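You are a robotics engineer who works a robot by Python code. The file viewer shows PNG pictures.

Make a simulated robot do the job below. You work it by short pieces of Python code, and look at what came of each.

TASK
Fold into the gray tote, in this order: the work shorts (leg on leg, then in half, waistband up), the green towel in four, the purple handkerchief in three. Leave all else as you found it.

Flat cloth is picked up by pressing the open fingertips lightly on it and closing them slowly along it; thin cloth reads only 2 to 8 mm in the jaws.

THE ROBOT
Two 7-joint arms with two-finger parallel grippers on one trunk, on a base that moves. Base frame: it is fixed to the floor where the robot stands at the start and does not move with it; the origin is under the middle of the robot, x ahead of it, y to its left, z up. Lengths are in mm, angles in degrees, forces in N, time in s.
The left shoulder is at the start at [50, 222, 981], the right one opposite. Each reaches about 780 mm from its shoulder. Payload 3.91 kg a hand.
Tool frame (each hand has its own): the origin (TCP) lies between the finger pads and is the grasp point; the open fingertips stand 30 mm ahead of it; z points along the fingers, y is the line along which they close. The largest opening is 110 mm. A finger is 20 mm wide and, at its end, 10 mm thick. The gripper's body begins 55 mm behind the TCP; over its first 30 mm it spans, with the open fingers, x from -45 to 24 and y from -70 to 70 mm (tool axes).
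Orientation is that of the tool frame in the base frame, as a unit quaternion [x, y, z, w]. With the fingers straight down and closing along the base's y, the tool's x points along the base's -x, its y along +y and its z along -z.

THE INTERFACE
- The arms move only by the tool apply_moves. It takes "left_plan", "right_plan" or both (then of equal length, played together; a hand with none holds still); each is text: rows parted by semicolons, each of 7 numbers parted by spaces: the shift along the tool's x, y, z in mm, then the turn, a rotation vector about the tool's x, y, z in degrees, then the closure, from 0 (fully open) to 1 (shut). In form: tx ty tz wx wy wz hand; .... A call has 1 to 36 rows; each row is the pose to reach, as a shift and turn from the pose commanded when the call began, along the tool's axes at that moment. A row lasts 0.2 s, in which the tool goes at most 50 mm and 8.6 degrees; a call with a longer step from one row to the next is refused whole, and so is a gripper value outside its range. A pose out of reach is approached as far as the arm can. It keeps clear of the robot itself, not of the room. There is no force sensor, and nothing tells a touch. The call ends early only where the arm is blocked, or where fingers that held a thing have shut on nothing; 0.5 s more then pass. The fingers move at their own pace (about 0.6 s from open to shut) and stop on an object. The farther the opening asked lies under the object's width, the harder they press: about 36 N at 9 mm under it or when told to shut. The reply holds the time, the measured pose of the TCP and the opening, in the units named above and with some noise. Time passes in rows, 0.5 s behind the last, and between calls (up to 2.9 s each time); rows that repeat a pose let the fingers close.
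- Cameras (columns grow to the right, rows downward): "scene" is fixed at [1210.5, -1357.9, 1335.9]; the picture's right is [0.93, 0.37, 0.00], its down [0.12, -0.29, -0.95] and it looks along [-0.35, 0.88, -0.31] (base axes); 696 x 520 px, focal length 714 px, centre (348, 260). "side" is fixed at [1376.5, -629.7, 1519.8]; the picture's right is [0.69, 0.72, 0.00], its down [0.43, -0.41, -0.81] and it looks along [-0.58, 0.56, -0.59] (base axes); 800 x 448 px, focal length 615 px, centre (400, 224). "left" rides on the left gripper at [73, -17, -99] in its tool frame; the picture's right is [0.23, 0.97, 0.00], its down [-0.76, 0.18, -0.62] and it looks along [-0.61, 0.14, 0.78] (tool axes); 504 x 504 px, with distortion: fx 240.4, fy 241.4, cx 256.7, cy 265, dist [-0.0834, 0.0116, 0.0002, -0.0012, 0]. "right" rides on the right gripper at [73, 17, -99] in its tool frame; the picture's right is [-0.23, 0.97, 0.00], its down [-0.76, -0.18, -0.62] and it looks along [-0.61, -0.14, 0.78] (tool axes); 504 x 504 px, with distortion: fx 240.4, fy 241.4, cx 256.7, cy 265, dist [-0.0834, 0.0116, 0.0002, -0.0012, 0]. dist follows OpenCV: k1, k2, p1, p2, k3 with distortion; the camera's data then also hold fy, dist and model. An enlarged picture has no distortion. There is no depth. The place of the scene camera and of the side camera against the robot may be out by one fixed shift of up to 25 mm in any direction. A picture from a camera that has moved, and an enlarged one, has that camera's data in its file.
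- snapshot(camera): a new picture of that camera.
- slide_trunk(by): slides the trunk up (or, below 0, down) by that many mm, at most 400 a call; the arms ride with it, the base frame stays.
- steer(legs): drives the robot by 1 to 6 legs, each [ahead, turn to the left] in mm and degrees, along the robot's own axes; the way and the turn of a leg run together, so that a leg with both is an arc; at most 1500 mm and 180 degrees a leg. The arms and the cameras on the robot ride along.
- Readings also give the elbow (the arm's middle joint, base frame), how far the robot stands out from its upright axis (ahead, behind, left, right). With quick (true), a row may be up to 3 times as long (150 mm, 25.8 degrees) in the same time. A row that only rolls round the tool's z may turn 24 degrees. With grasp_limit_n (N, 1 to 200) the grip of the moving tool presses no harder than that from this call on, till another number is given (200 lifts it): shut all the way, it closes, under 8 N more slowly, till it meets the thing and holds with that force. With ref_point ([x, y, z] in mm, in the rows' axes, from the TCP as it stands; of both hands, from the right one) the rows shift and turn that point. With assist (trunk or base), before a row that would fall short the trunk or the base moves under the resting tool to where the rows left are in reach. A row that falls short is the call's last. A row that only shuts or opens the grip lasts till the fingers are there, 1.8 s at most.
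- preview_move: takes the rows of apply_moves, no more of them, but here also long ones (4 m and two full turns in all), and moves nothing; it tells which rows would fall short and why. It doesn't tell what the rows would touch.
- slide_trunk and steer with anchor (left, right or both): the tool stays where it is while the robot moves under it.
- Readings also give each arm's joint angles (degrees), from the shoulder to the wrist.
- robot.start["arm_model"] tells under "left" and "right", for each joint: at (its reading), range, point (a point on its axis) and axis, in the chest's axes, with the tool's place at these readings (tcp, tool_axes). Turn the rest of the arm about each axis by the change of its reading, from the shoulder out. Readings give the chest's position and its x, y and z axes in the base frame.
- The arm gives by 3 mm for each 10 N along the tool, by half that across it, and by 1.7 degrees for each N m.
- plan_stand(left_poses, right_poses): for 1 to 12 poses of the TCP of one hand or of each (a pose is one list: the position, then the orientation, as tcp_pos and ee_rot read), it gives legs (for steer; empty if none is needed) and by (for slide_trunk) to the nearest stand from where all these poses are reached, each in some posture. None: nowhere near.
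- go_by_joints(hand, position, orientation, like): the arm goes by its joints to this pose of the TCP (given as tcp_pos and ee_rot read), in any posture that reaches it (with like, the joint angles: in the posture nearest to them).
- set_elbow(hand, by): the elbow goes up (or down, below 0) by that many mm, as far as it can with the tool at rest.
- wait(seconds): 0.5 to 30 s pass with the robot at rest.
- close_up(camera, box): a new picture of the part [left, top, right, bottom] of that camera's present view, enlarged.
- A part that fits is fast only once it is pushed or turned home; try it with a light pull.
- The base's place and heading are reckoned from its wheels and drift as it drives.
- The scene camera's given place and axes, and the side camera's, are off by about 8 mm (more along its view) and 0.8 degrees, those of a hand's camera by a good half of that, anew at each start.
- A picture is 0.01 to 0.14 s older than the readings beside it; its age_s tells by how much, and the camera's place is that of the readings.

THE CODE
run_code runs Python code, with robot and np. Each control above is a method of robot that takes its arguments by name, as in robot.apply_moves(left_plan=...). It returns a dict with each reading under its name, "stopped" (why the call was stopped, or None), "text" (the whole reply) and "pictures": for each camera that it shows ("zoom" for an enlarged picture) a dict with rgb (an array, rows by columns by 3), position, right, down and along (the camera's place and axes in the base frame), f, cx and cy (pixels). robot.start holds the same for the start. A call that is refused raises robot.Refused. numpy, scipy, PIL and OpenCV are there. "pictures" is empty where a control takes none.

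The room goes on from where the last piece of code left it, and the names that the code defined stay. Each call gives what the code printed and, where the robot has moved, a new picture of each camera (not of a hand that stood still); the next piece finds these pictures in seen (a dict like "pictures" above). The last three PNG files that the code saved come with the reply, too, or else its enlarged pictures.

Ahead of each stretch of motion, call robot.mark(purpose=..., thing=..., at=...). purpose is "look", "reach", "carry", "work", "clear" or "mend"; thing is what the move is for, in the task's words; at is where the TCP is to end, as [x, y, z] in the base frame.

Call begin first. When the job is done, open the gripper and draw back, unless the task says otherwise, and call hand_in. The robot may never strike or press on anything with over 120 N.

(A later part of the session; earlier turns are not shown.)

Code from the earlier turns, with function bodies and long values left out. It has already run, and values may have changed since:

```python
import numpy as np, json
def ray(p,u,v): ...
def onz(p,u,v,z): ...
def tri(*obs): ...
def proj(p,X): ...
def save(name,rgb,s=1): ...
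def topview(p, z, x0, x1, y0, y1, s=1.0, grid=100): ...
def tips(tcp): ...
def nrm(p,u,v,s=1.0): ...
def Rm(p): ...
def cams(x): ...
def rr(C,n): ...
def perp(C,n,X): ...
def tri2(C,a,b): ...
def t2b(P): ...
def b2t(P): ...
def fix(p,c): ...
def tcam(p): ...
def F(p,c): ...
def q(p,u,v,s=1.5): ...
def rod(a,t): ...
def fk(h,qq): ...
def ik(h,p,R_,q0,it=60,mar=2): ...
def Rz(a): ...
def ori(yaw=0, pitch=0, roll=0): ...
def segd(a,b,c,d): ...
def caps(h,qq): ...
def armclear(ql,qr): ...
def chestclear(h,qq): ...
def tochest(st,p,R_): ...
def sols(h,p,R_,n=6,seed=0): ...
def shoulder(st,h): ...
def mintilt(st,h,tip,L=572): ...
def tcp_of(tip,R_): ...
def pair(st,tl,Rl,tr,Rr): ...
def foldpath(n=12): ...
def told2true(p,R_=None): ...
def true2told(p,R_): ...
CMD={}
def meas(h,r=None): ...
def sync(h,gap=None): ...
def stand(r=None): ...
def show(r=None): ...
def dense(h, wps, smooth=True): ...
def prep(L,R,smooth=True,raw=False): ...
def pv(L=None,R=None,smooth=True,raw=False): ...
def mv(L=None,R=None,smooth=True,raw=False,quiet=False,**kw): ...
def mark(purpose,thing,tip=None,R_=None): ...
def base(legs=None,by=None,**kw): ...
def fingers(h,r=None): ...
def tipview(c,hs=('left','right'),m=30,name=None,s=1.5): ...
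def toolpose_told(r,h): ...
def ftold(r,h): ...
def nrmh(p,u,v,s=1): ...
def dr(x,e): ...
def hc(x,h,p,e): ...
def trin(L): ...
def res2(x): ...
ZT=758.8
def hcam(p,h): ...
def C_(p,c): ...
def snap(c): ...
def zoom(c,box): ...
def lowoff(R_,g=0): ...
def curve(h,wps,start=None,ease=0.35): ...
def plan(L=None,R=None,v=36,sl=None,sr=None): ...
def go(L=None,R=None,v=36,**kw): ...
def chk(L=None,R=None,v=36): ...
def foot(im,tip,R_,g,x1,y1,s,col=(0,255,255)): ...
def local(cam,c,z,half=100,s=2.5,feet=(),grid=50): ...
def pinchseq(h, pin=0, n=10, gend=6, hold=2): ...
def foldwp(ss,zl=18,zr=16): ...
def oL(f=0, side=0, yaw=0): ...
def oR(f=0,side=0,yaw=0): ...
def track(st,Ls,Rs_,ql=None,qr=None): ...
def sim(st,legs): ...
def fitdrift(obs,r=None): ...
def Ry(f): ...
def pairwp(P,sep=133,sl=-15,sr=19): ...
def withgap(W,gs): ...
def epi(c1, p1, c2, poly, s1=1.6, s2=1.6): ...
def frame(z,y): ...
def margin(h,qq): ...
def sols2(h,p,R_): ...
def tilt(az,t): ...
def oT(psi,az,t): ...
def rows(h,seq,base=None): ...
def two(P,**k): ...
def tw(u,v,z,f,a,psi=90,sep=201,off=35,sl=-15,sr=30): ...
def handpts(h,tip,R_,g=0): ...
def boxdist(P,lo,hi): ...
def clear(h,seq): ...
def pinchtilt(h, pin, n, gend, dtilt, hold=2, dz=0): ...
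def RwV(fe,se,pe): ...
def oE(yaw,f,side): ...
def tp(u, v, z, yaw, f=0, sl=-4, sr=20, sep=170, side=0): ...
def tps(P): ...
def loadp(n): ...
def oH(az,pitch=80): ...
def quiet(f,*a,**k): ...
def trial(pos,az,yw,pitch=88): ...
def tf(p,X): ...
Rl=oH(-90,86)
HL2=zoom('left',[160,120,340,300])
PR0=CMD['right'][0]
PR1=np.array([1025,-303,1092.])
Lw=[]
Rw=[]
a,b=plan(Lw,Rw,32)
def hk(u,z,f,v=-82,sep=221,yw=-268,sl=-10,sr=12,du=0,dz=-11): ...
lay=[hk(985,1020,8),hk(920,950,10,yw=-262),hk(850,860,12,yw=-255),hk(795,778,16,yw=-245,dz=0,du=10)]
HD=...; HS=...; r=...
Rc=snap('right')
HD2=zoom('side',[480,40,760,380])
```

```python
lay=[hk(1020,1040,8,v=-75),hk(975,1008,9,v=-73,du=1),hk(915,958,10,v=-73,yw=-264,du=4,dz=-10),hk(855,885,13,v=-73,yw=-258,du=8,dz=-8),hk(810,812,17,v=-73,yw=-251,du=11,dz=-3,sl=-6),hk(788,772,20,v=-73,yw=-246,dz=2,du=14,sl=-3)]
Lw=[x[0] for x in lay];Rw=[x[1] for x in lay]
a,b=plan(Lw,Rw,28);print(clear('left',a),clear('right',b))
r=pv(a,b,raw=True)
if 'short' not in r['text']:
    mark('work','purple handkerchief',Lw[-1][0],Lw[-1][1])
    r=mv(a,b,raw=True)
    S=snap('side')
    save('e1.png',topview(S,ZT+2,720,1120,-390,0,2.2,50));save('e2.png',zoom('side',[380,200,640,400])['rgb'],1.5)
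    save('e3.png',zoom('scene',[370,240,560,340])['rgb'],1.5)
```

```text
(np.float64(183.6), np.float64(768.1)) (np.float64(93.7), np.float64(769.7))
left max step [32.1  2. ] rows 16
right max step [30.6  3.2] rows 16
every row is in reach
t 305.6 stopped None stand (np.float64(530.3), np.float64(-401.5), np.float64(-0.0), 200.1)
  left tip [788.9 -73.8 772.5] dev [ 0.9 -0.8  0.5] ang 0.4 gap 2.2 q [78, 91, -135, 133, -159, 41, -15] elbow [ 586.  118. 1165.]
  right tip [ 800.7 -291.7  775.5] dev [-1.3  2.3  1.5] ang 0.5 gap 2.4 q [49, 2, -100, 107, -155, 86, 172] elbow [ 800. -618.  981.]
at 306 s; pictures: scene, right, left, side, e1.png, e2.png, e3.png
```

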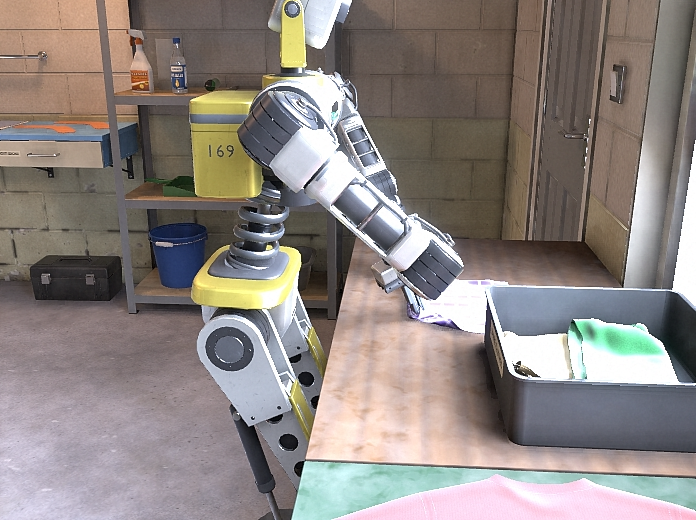

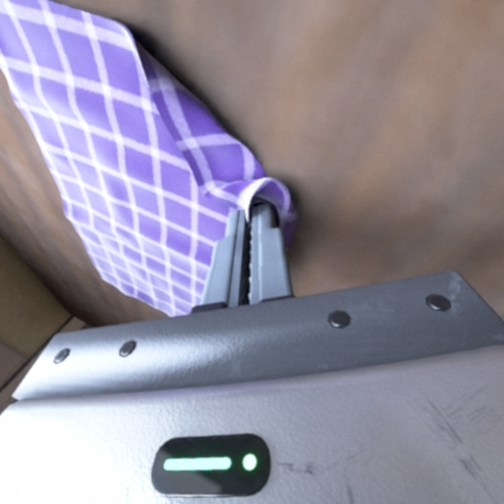

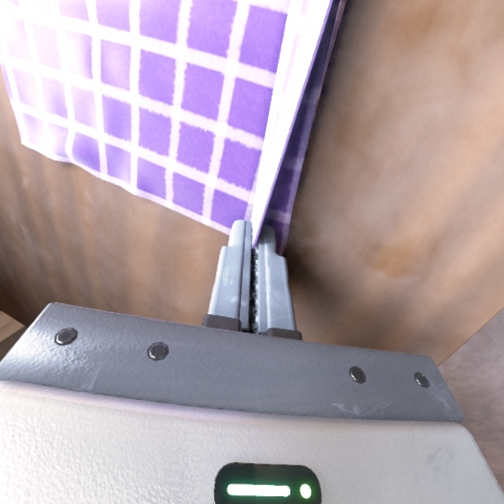

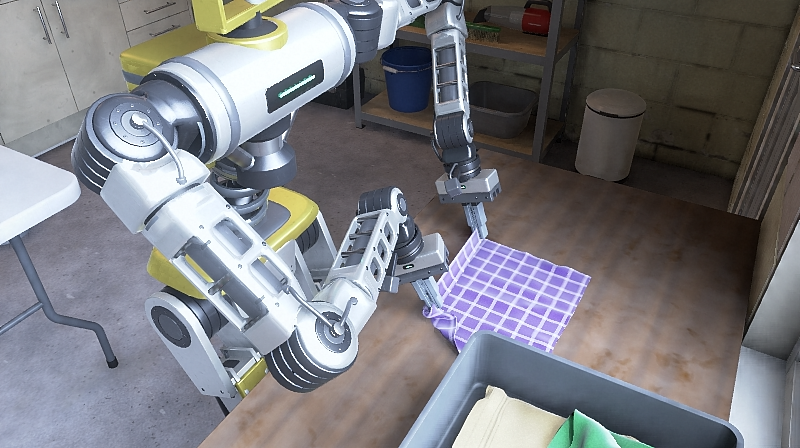

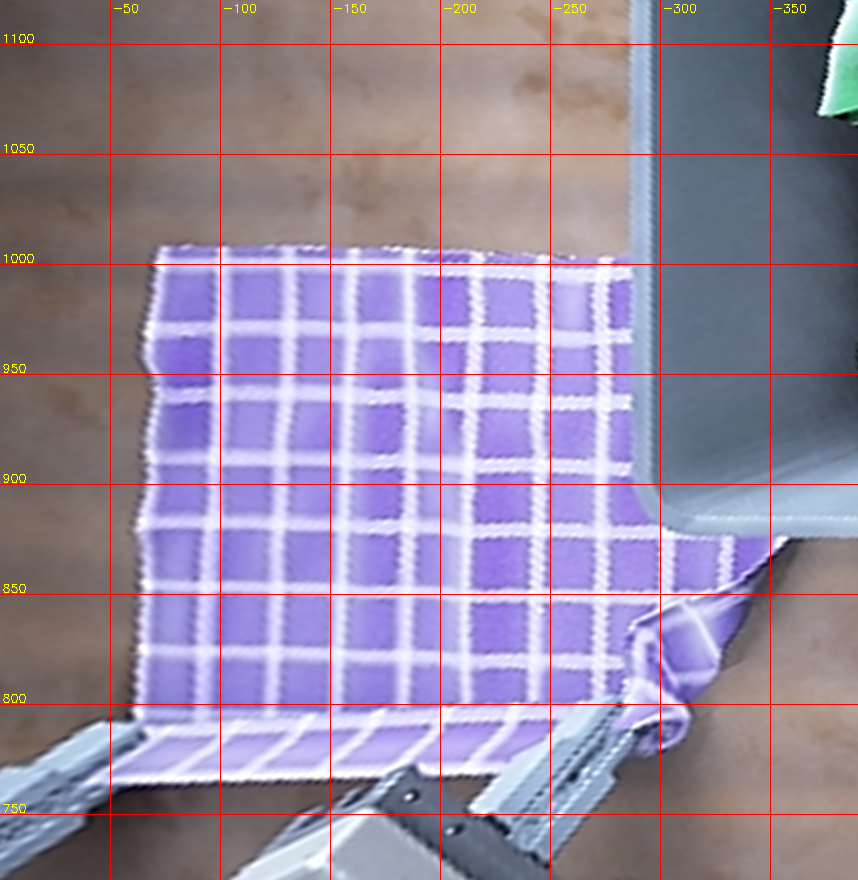

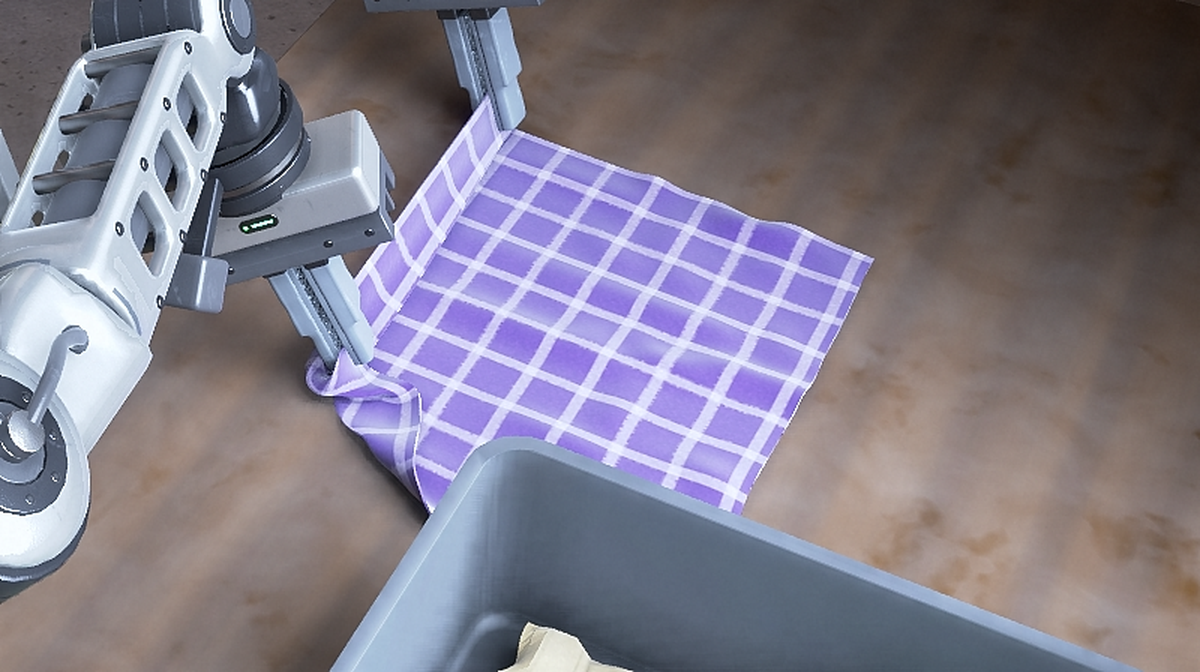

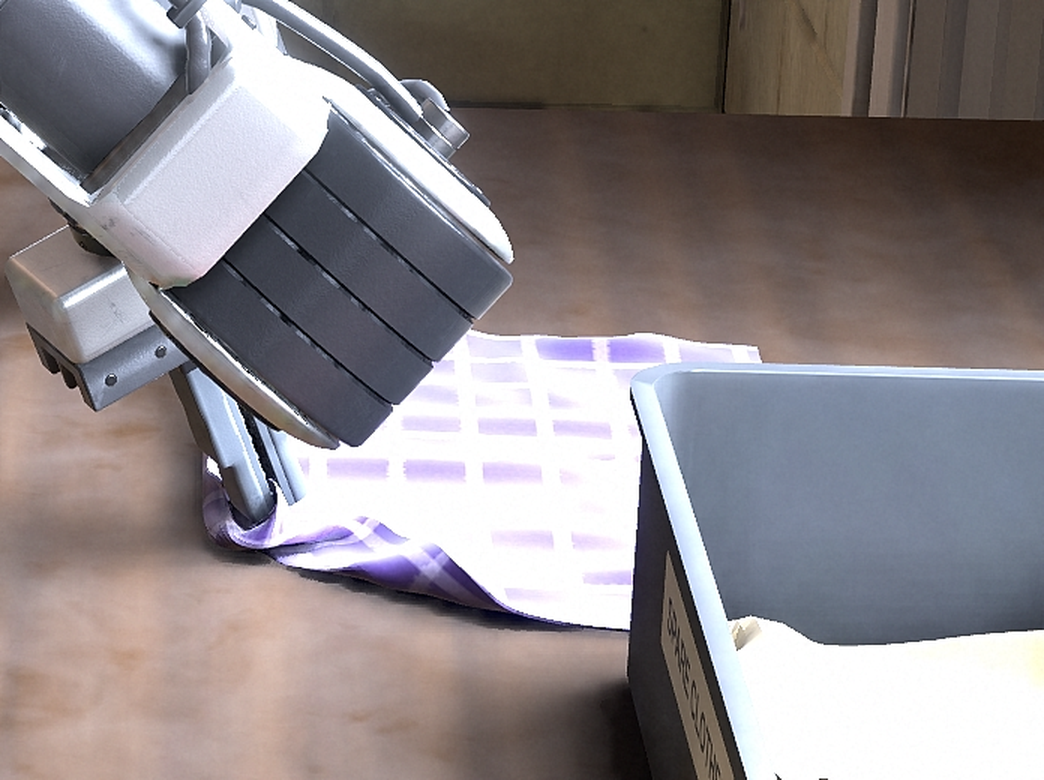

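```python
Lw=[([760,-74,771],Ry(22)@oL(0,-3),0)]
Rw=[([776,-297,775],oE(-238,20,12),0)]
a,b=plan(Lw,Rw,14)
Rw2=[([770,-305,778],oE(-232,18,11),24),([762,-320,805],oE(-215,14,9),40),([760,-335,850],oE(-170,8,5),44),([760,-335,845],oE(-95,3,4),44)]
_,b2=plan(None,Rw2,44,None,b[-1])
_,b2a=plan(None,Rw2[:1],12,None,b[-1]);_,b2b=plan(None,Rw2[1:],44,None,b2a[-1]);b2=b2a+b2b
r=pv(a+[a[-1]]*len(b2),b+b2,raw=True)
if 'short' not in r['text']:
    mark('work','purple handkerchief',Lw[-1][0],Lw[-1][1])
    mv(a,b,raw=True,quiet=True)
    mark('reach','purple handkerchief',Rw2[-1][0],Rw2[-1][1])
    r=mv(None,b2,raw=True)
    S=snap('side');Rc=snap('right')
    save('e1.png',np.hstack([topview(S,ZT+2,690,1060,-390,-30,1.9,50),topview(Rc,ZT+2,690,1060,-390,-30,1.9,50)]))
    save('e3.png',zoom('scene',[350,240,540,350])['rgb'],1.5)
```

```text
left max step [8.3 0.6] rows 25
right max step [11.7  9.1] rows 25
left hand would fall short: row 3, 4, 5, 6, 7, 8, 9, 10, 11, 12, 13, 14, 15, 16, 17, 18, 19, 20, 21, 22, 23, 24, 25 (row 3: joint 3, 5 at its end (1 is at the shoulder); short by 7.0 mm and 1.0 degrees; another posture of the arm reaches the last pose; with assist the robot looks for a place from which the rows are in reach)
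at 306 s; pictures: scene, side
```

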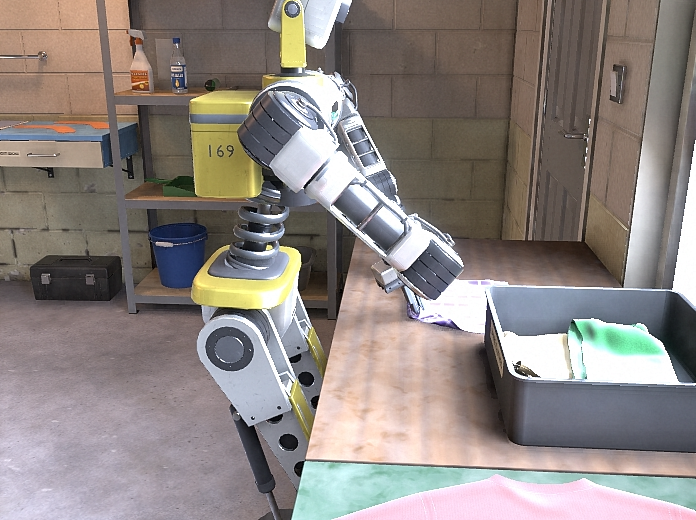

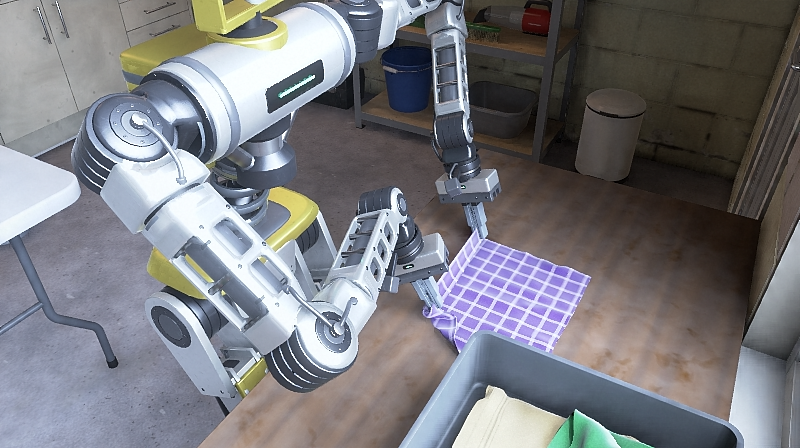

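```python
Lw=[([760,-74,770],Ry(10)@oL(0,-3),0)]
a,b=plan(Lw,Rw,16)
_,b2a=plan(None,Rw2[:1],12,None,b[-1]);_,b2b=plan(None,Rw2[1:],40,None,b2a[-1]);b2=b2a+b2b
r=pv(a+[a[-1]]*len(b2),b+b2,raw=True)
if 'short' not in r['text']:
    mark('work','purple handkerchief',Lw[-1][0],Lw[-1][1])
    mv(a,b,raw=True,quiet=True)
    mark('reach','purple handkerchief',Rw2[-1][0],Rw2[-1][1])
    r=mv(None,b2,raw=True)
    S=snap('side');Rc=snap('right')
    save('e1.png',np.hstack([topview(S,ZT+2,690,1060,-390,-30,1.9,50),topview(Rc,ZT+2,690,1060,-390,-30,1.9,50)]))
    save('e3.png',zoom('scene',[350,240,540,350])['rgb'],1.5)
```

```text
left max step [6.6 2.9] rows 27
right max step [10.5  8.2] rows 27
every row is in reach
t 312.0 stopped None stand (np.float64(530.3), np.float64(-401.5), np.float64(-0.0), 199.4)
  left tip [760.8 -74.6 770.7] dev [ 0.8 -0.6  0.7] ang 0.2 gap 2.2 q [79, 91, -132, 134, -142, 46, -28] elbow [ 585.  118. 1165.]
  right tip [ 758.8 -333.4  845.7] dev [-1.2  1.6  0.7] ang 0.1 gap 45.1 q [83, -1, -109, 116, -110, 75, 37] elbow [ 873. -598. 1136.]
at 312 s; pictures: scene, right, left, side, e1.png, e3.png
```

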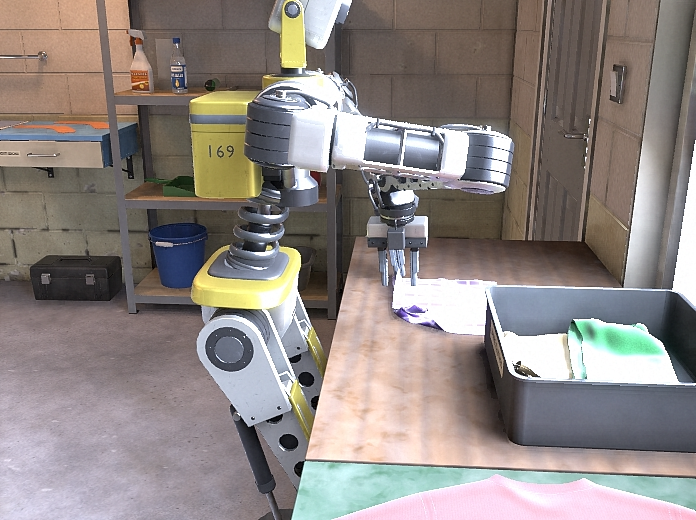

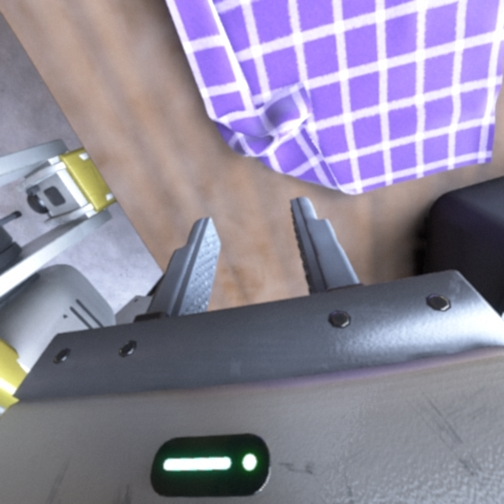

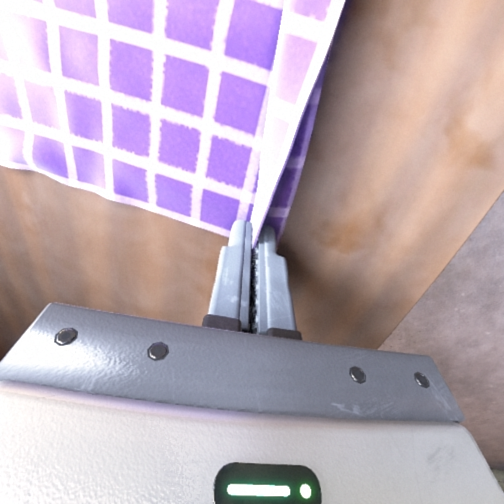

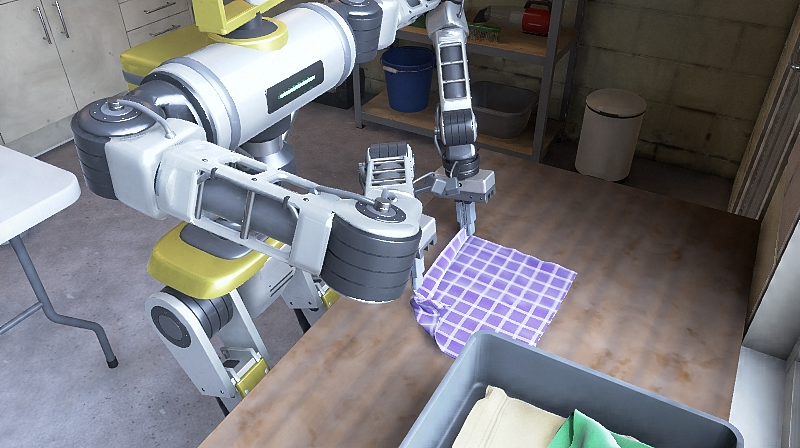

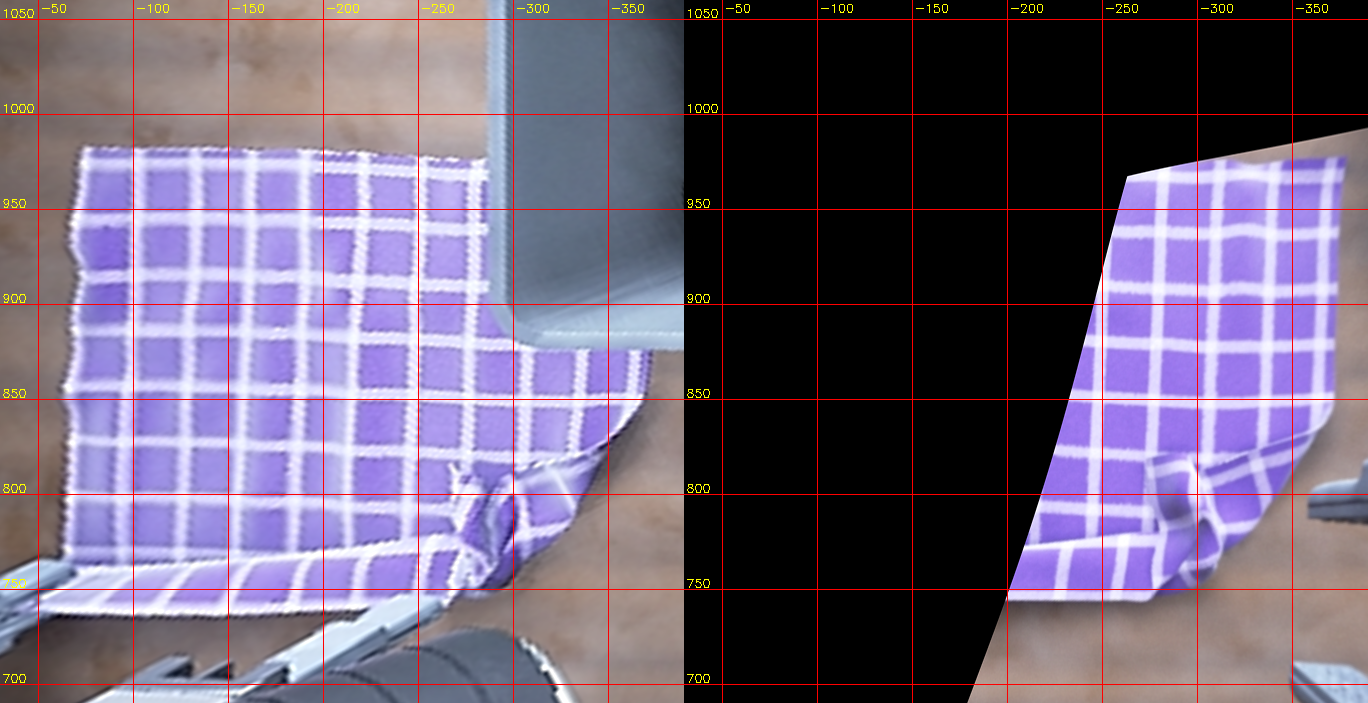

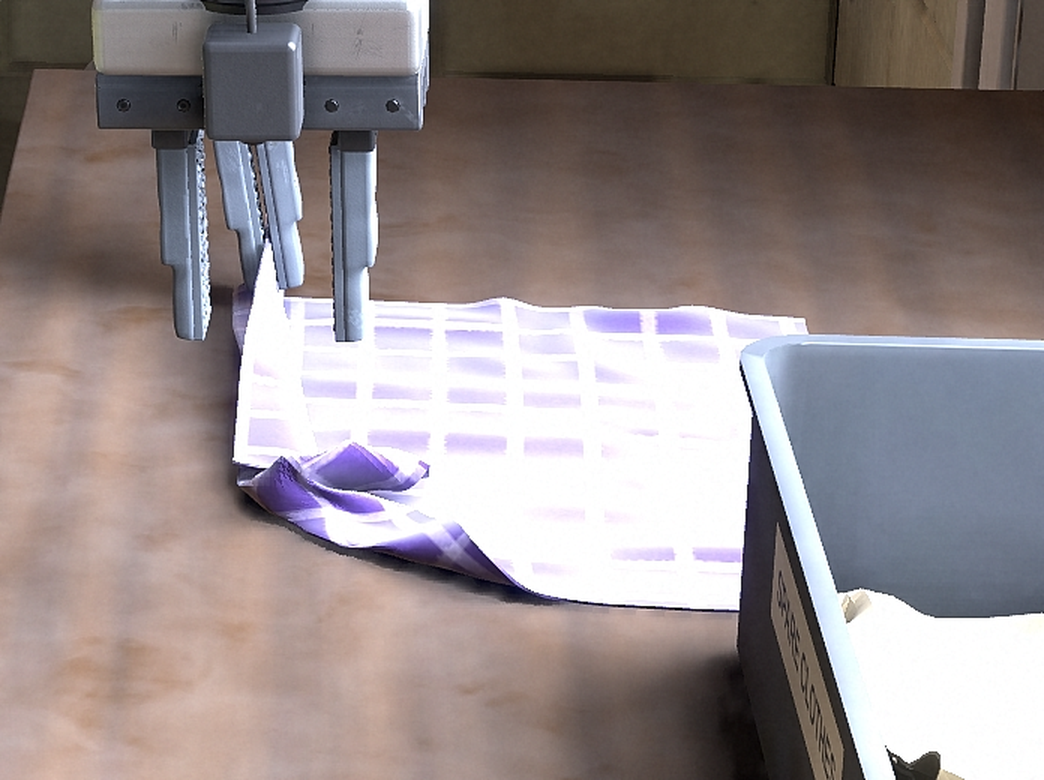

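```python
HR=zoom('right',[200,60,360,210]);HS=zoom('scene',[388,292,452,336]);HD=zoom('side',[400,280,470,340])
save('e1.png',HR['rgb'],2);save('e2.png',HS['rgb'],1.6);save('e3.png',HD['rgb'],1.6)
```

```text
at 312 s; pictures: e1.png, e2.png, e3.png
```

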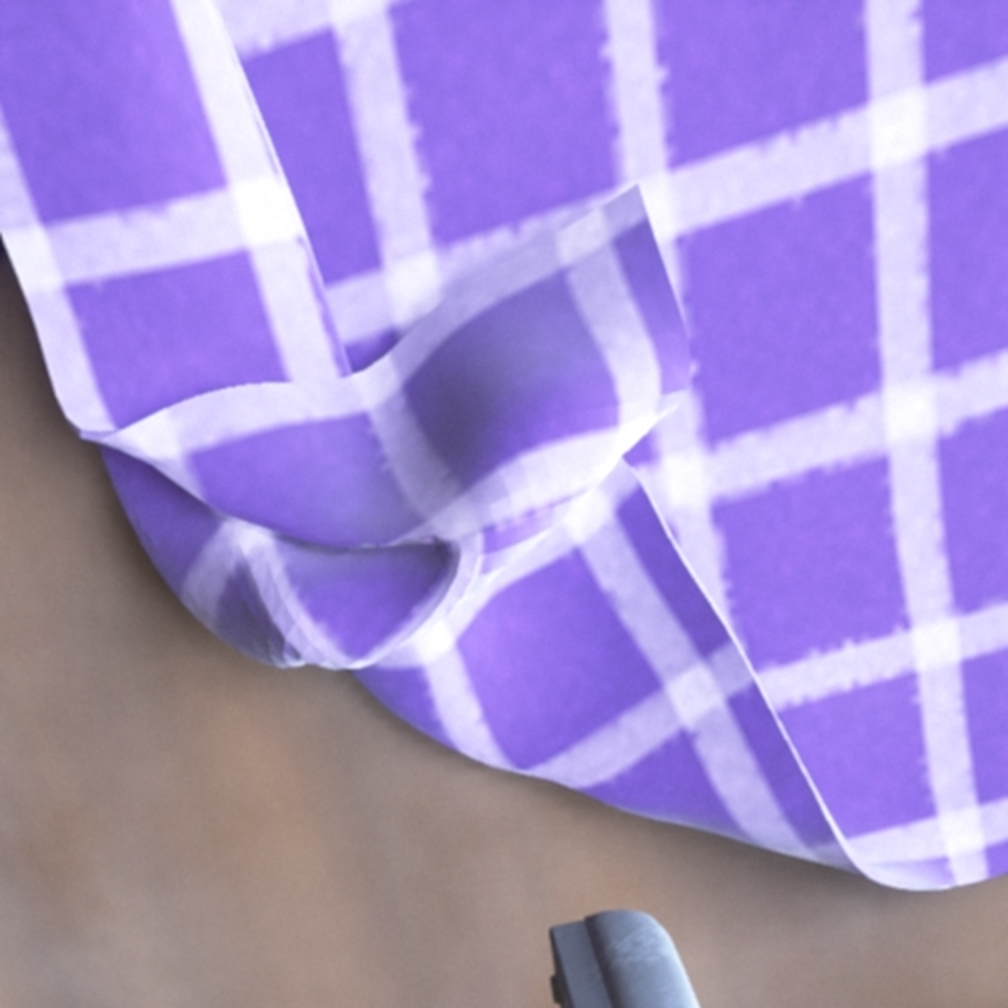

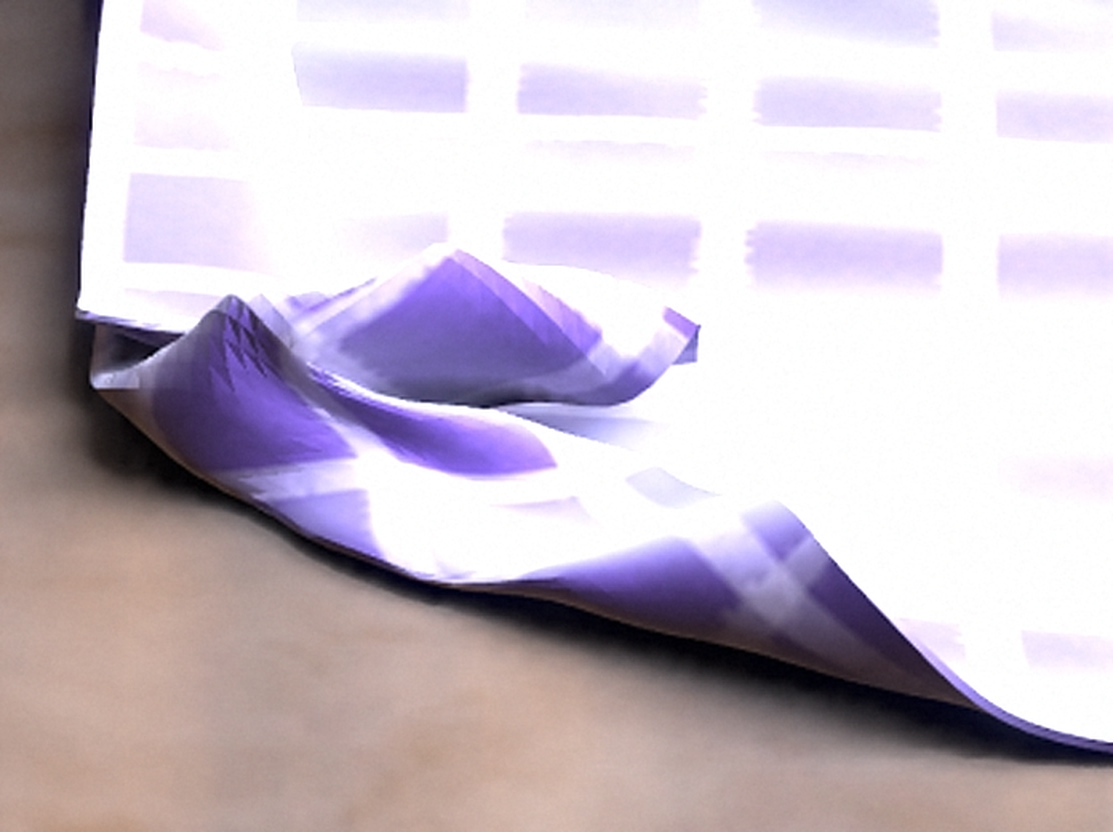

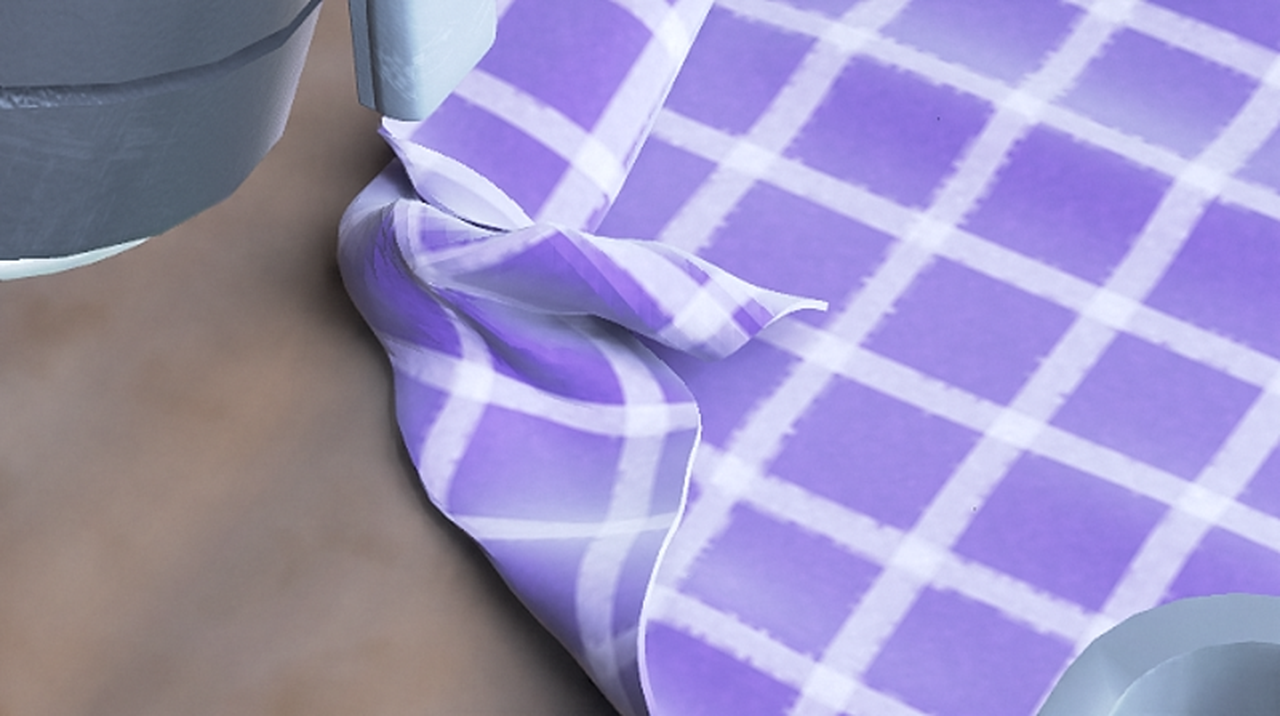

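```python
print('tip',tri(q(HR,638,185,2),q(HD,827,305,1.6)))
hemD=[(827,305),(760,290),(700,258),(660,241),(590,233),(530,220),(470,165),(385,125)]
for p in[(570,215),(480,275),(400,340),(350,375),(250,385),(160,405)]: print(p,epi(HR,p,HD,hemD,2,1.6))
print('peak',tri(q(HS,455,250,1.6),q(HD,553,226,1.6)),'peak2',tri(q(HS,233,296,1.6),q(HD,400,200,1.6)))
print('x',tri(q(HR,640,420,2),q(HD,705,320,1.6)),'edge23',epi(HD,(725,358),HR,[(638,185),(690,350),(680,410),(625,455)],1.6,2))
print('body',tri(q(HR,897,130,2),q(HD,1012,428,1.6)),tri(q(HR,640,200,2),q(HD,828,348,1.6)))
save('e1.png',local(Rc,(795,-290),768,60,6,grid=10))
```

```text
tip (array([ 818.9, -272.8,  765.9]), [0.6, 0.6])
(570, 215) (array([ 810.2, -273.3,  765.1]), 0.0)
(480, 275) (array([ 798.1, -275.6,  769.1]), 0.0)
(400, 340) (array([ 787.1, -278.8,  770. ]), 0.0)
(350, 375) (array([ 780.2, -280.3,  769.7]), 0.0)
(250, 385) (array([ 768.3, -277.4,  769.1]), 0.0)
(160, 405) (array([ 757.1, -276. ,  771.1]), 0.0)
peak (array([ 789.8, -301.9,  791.3]), [0.5, 0.5]) peak2 (array([ 764.6, -300.8,  784.1]), [0.2, 0.2])
x (array([ 811.2, -295.4,  778.4]), [0.4, 0.4]) edge23 (array([ 814.8, -296.9,  773.9]), 0.0)
body (array([ 850.6, -277.1,  760.3]), [0.6, 0.6]) (array([ 820.1, -274.1,  759.1]), [0.5, 0.5])
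at 312 s; pictures: e1.png
```

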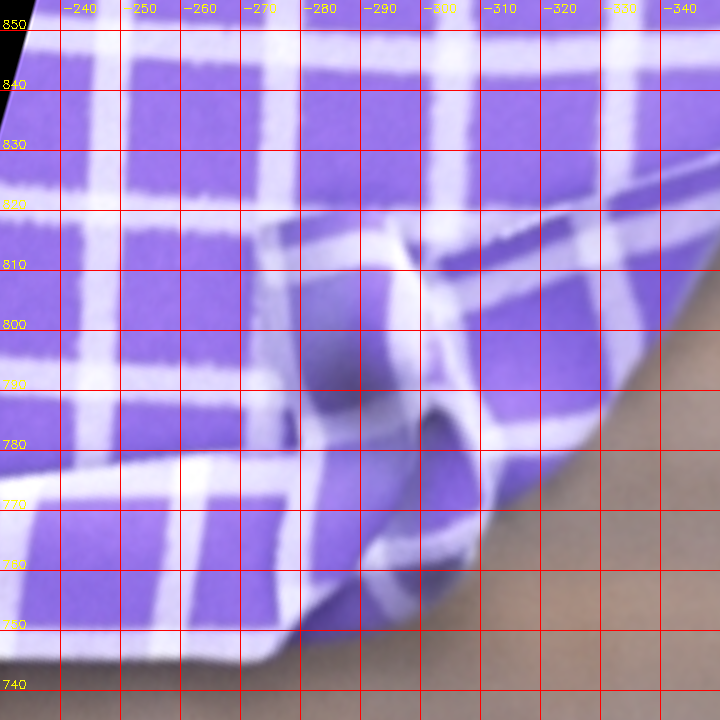

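```python
RC=oE(0,0,-7);axC=RC[:,1];print(axC)
cC=np.array([812,-281.3,763.8])
Rw=[([795,-300,830],oE(-35,1,-2),34),(cC+[0,0,32],RC,30),(cC,RC,30)]
_,b=plan(None,Rw,36)
_,b0=plan(None,Rw[:2],40);_,b1=plan(None,Rw[2:],12,None,b0[-1]);b=b0+b1
r=pv(None,b,raw=True)
if 'short' not in r['text']:
    mark('mend','purple handkerchief',cC,RC)
    r=mv(None,b,raw=True)
    save('e1.png',zoom('right',[170,130,350,310])['rgb'],2);save('e2.png',zoom('scene',[388,285,462,336])['rgb'],1.4)
```

```text
[ 0.          0.99254615 -0.12186934]
right max step [12.5  8.2] rows 17
every row is in reach
t 315.8 stopped None stand (np.float64(530.3), np.float64(-401.5), np.float64(-0.0), 199.4)
  left tip [760.6 -74.6 770.7] dev [ 0.6 -0.6  0.7] ang 0.2 gap 2.2 q [79, 91, -132, 134, -142, 46, -28] elbow [ 585.  118. 1166.]
  right tip [ 810.9 -279.9  764.7] dev [-1.1  1.4  0.9] ang 0.3 gap 30.0 q [74, -18, -115, 78, -100, 75, -80] elbow [ 844. -518. 1095.]
at 316 s; pictures: scene, right, side, e1.png, e2.png
```

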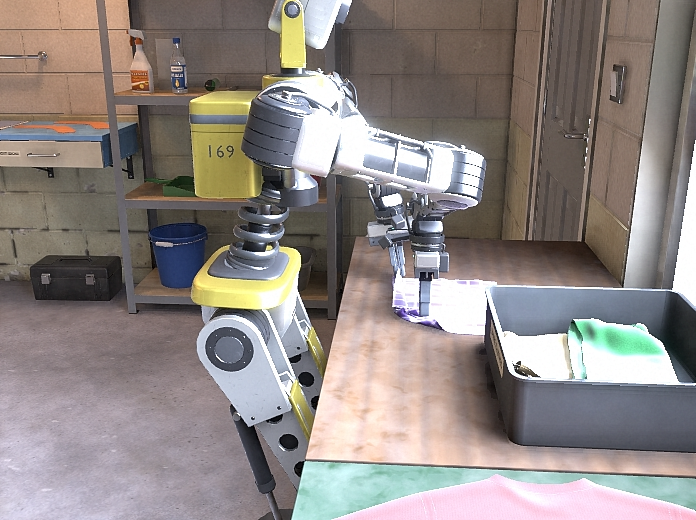

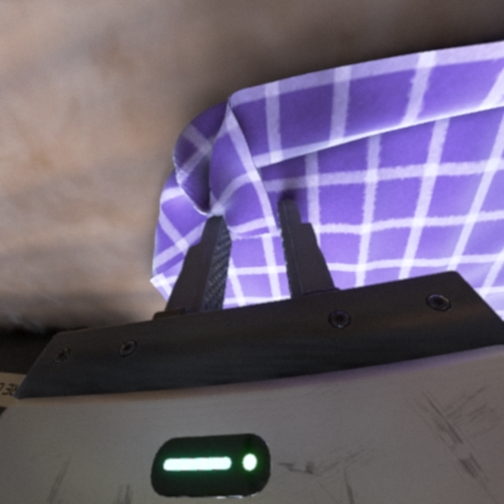

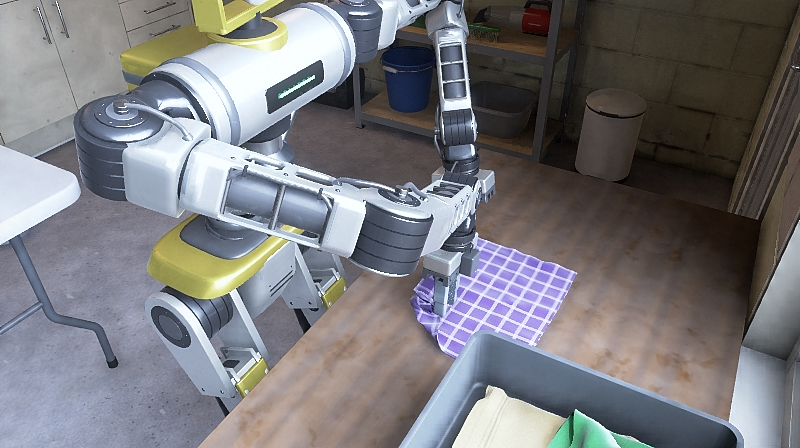

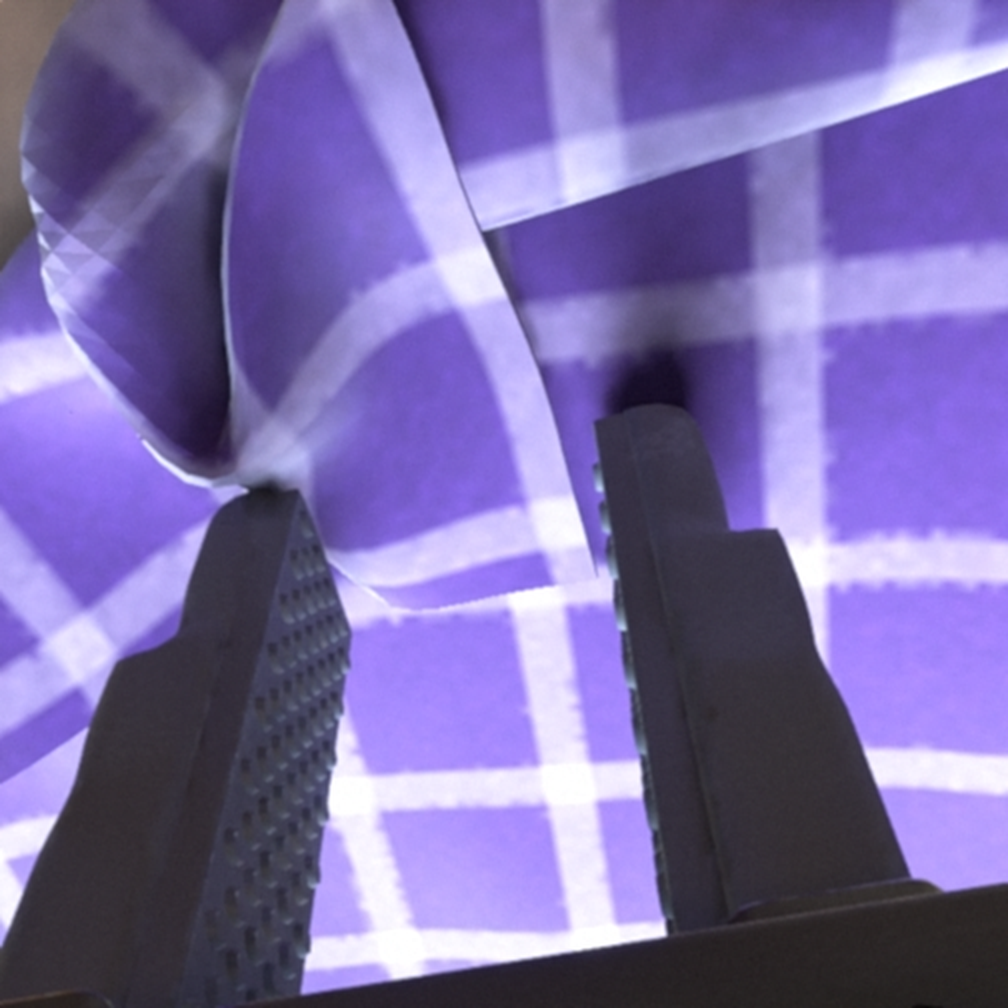

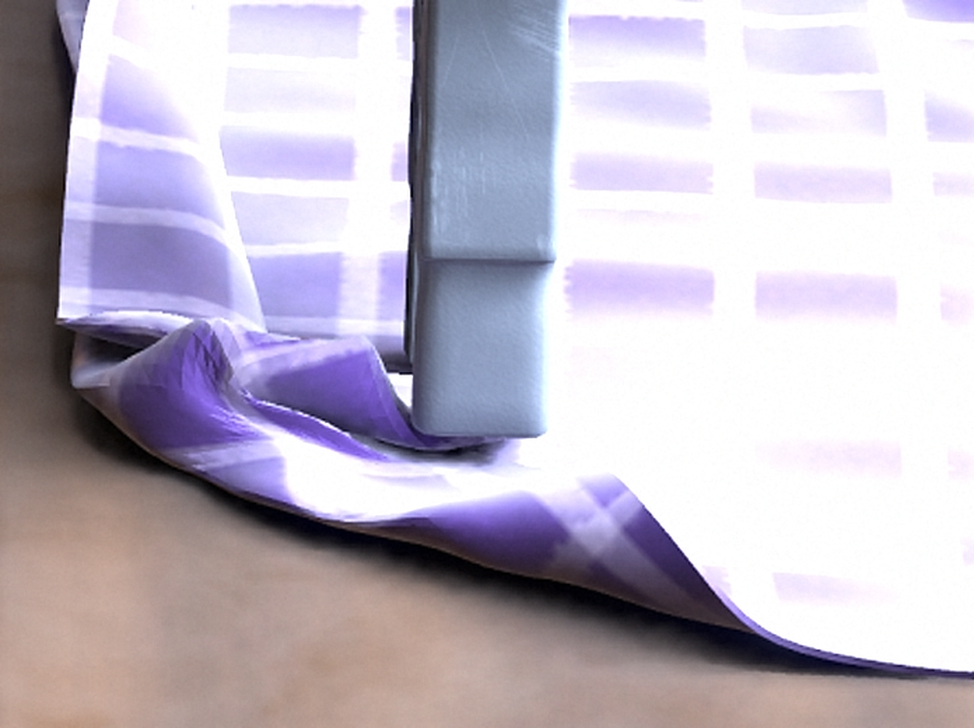

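```python
sq=[[cC-axC*(30-max(g,3))/2*0.75+np.array([-3,0,-1.5])*min(1,(30-g)/12),RC,g] for g in(23,16,9,0,0)]
mark('mend','purple handkerchief',sq[-1][0],RC)
r=mv(None,sq,raw=True)
save('e1.png',zoom('right',[170,130,350,310])['rgb'],2);save('e2.png',zoom('scene',[388,285,462,336])['rgb'],1.4)
```

```text
t 316.8 stopped None stand (np.float64(530.3), np.float64(-401.5), np.float64(-0.0), 199.5)
  left tip [760.8 -74.6 770.6] dev [ 0.8 -0.6  0.6] ang 0.2 gap 2.2 q [79, 91, -132, 134, -142, 46, -28] elbow [ 585.  119. 1166.]
  right tip [ 807.9 -289.7  764.3] dev [-1.1  1.6  0.8] ang 0.3 gap 2.4 q [74, -16, -115, 81, -101, 74, -78] elbow [ 848. -526. 1097.]
at 317 s; pictures: scene, right, side, e1.png, e2.png
```

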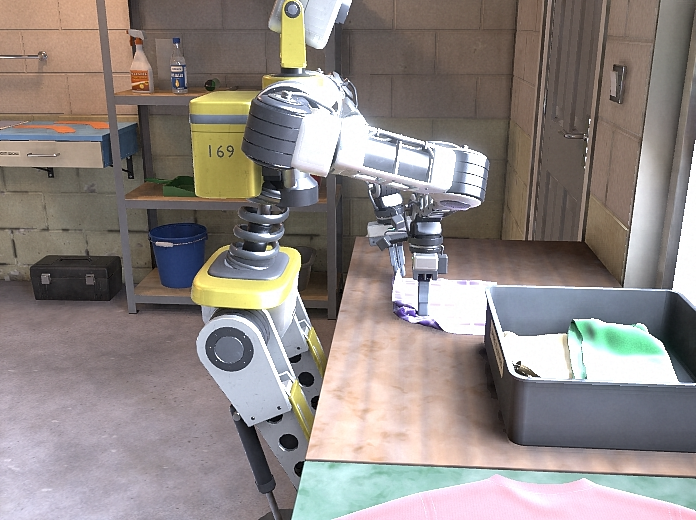

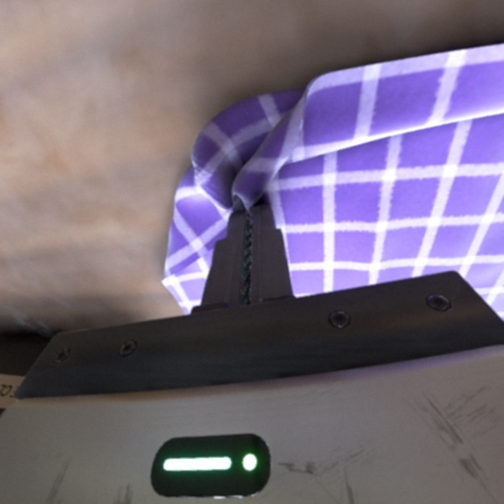

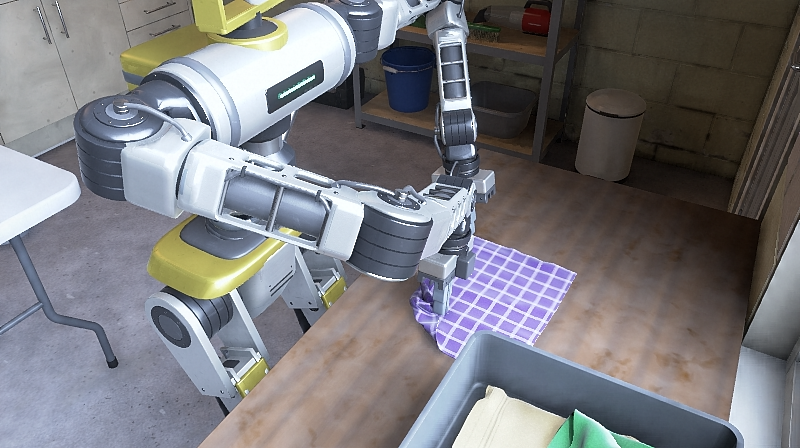

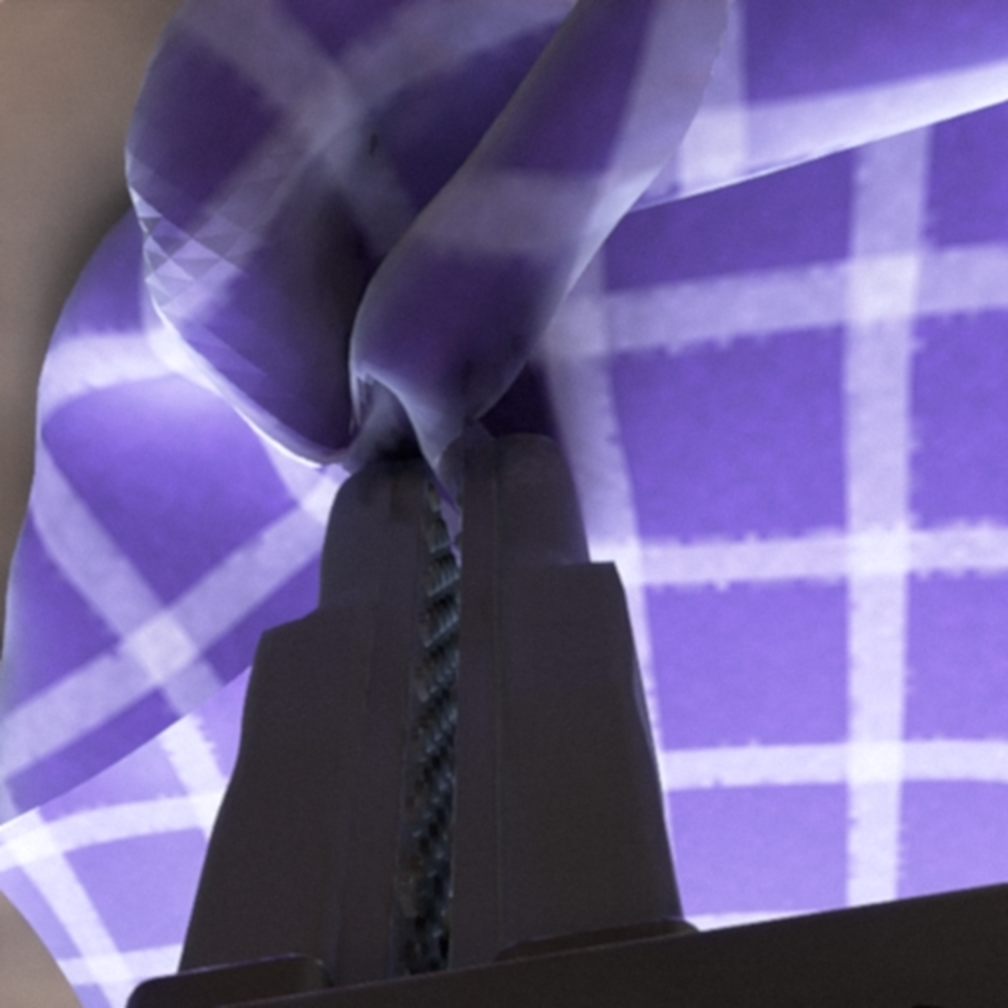

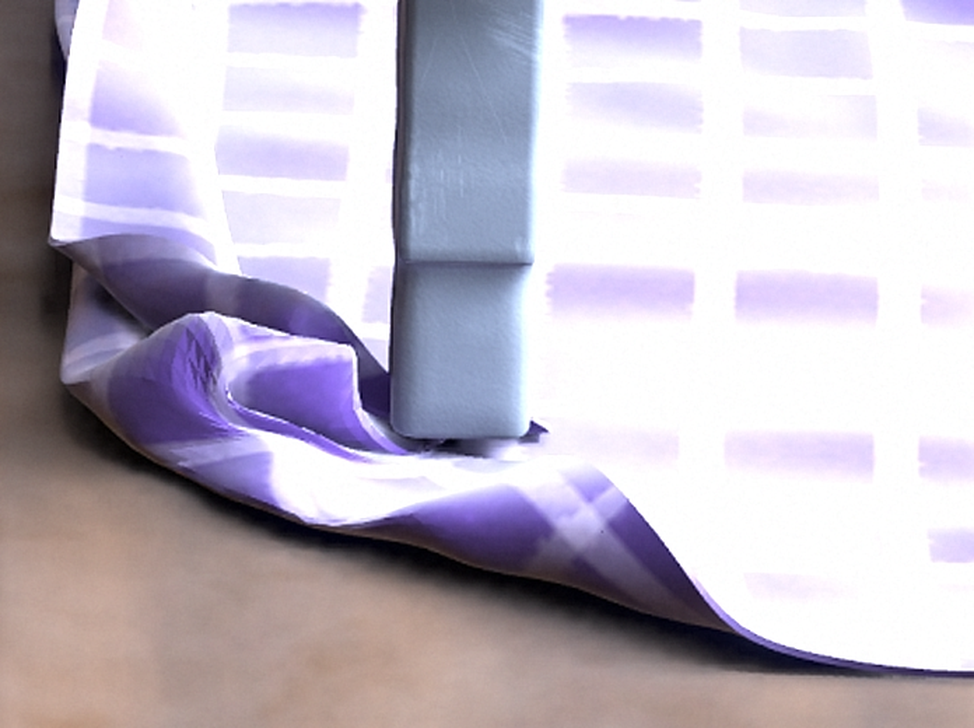

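```python
Lw=[([758,-74,800],Ry(6)@oL(0,-3),0),([760,-74,830],Ry(3)@oL(0,-3),0),([765,-74,850],Ry(0)@oL(0,-3),0)]
Rw=[([795,-300,800],oE(-25,0,-3),0),([775,-322,832],oE(-60,0,2),0),([763,-339,852],oE(-90,0,6),0)]
a,b=plan(Lw,Rw,38);print([round(np.linalg.norm(x[0]-y[0])) for x,y in zip(a,b)])
r=pv(a,b,raw=True)
if 'short' not in r['text']:
    mark('work','purple handkerchief',Rw[-1][0],Rw[-1][1])
    r=mv(a,b,raw=True)
    S=snap('side');Rc=snap('right')
    save('e1.png',np.hstack([topview(S,ZT+2,690,1060,-400,-30,1.8,50),topview(Rc,ZT+2,690,1060,-400,-30,1.8,50)]))
    save('e3.png',zoom('scene',[350,230,540,350])['rgb'],1.5)
    save('e2.png',zoom('side',[380,190,620,380])['rgb'],1.5)
```

```text
[224, 225, 226, 228, 231, 235, 239, 244, 249, 253, 256, 260, 263, 265]
left max step [7.  0.9] rows 14
right max step [10.2  7.8] rows 14
every row is in reach
t 320.0 stopped None stand (np.float64(530.3), np.float64(-401.5), np.float64(-0.0), 200.5)
  left tip [766.1 -74.7 849.8] dev [ 1.1 -0.7 -0.2] ang 0.3 gap 2.2 q [81, 96, -111, 138, -110, 67, -44] elbow [ 567.  119. 1176.]
  right tip [ 761.9 -337.6  852.3] dev [-1.1  1.4  0.3] ang 0.3 gap 2.4 q [76, 5, -102, 117, -112, 79, 26] elbow [ 867. -629. 1103.]
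at 320 s; pictures: scene, right, left, side, e1.png, e3.png, e2.png
```

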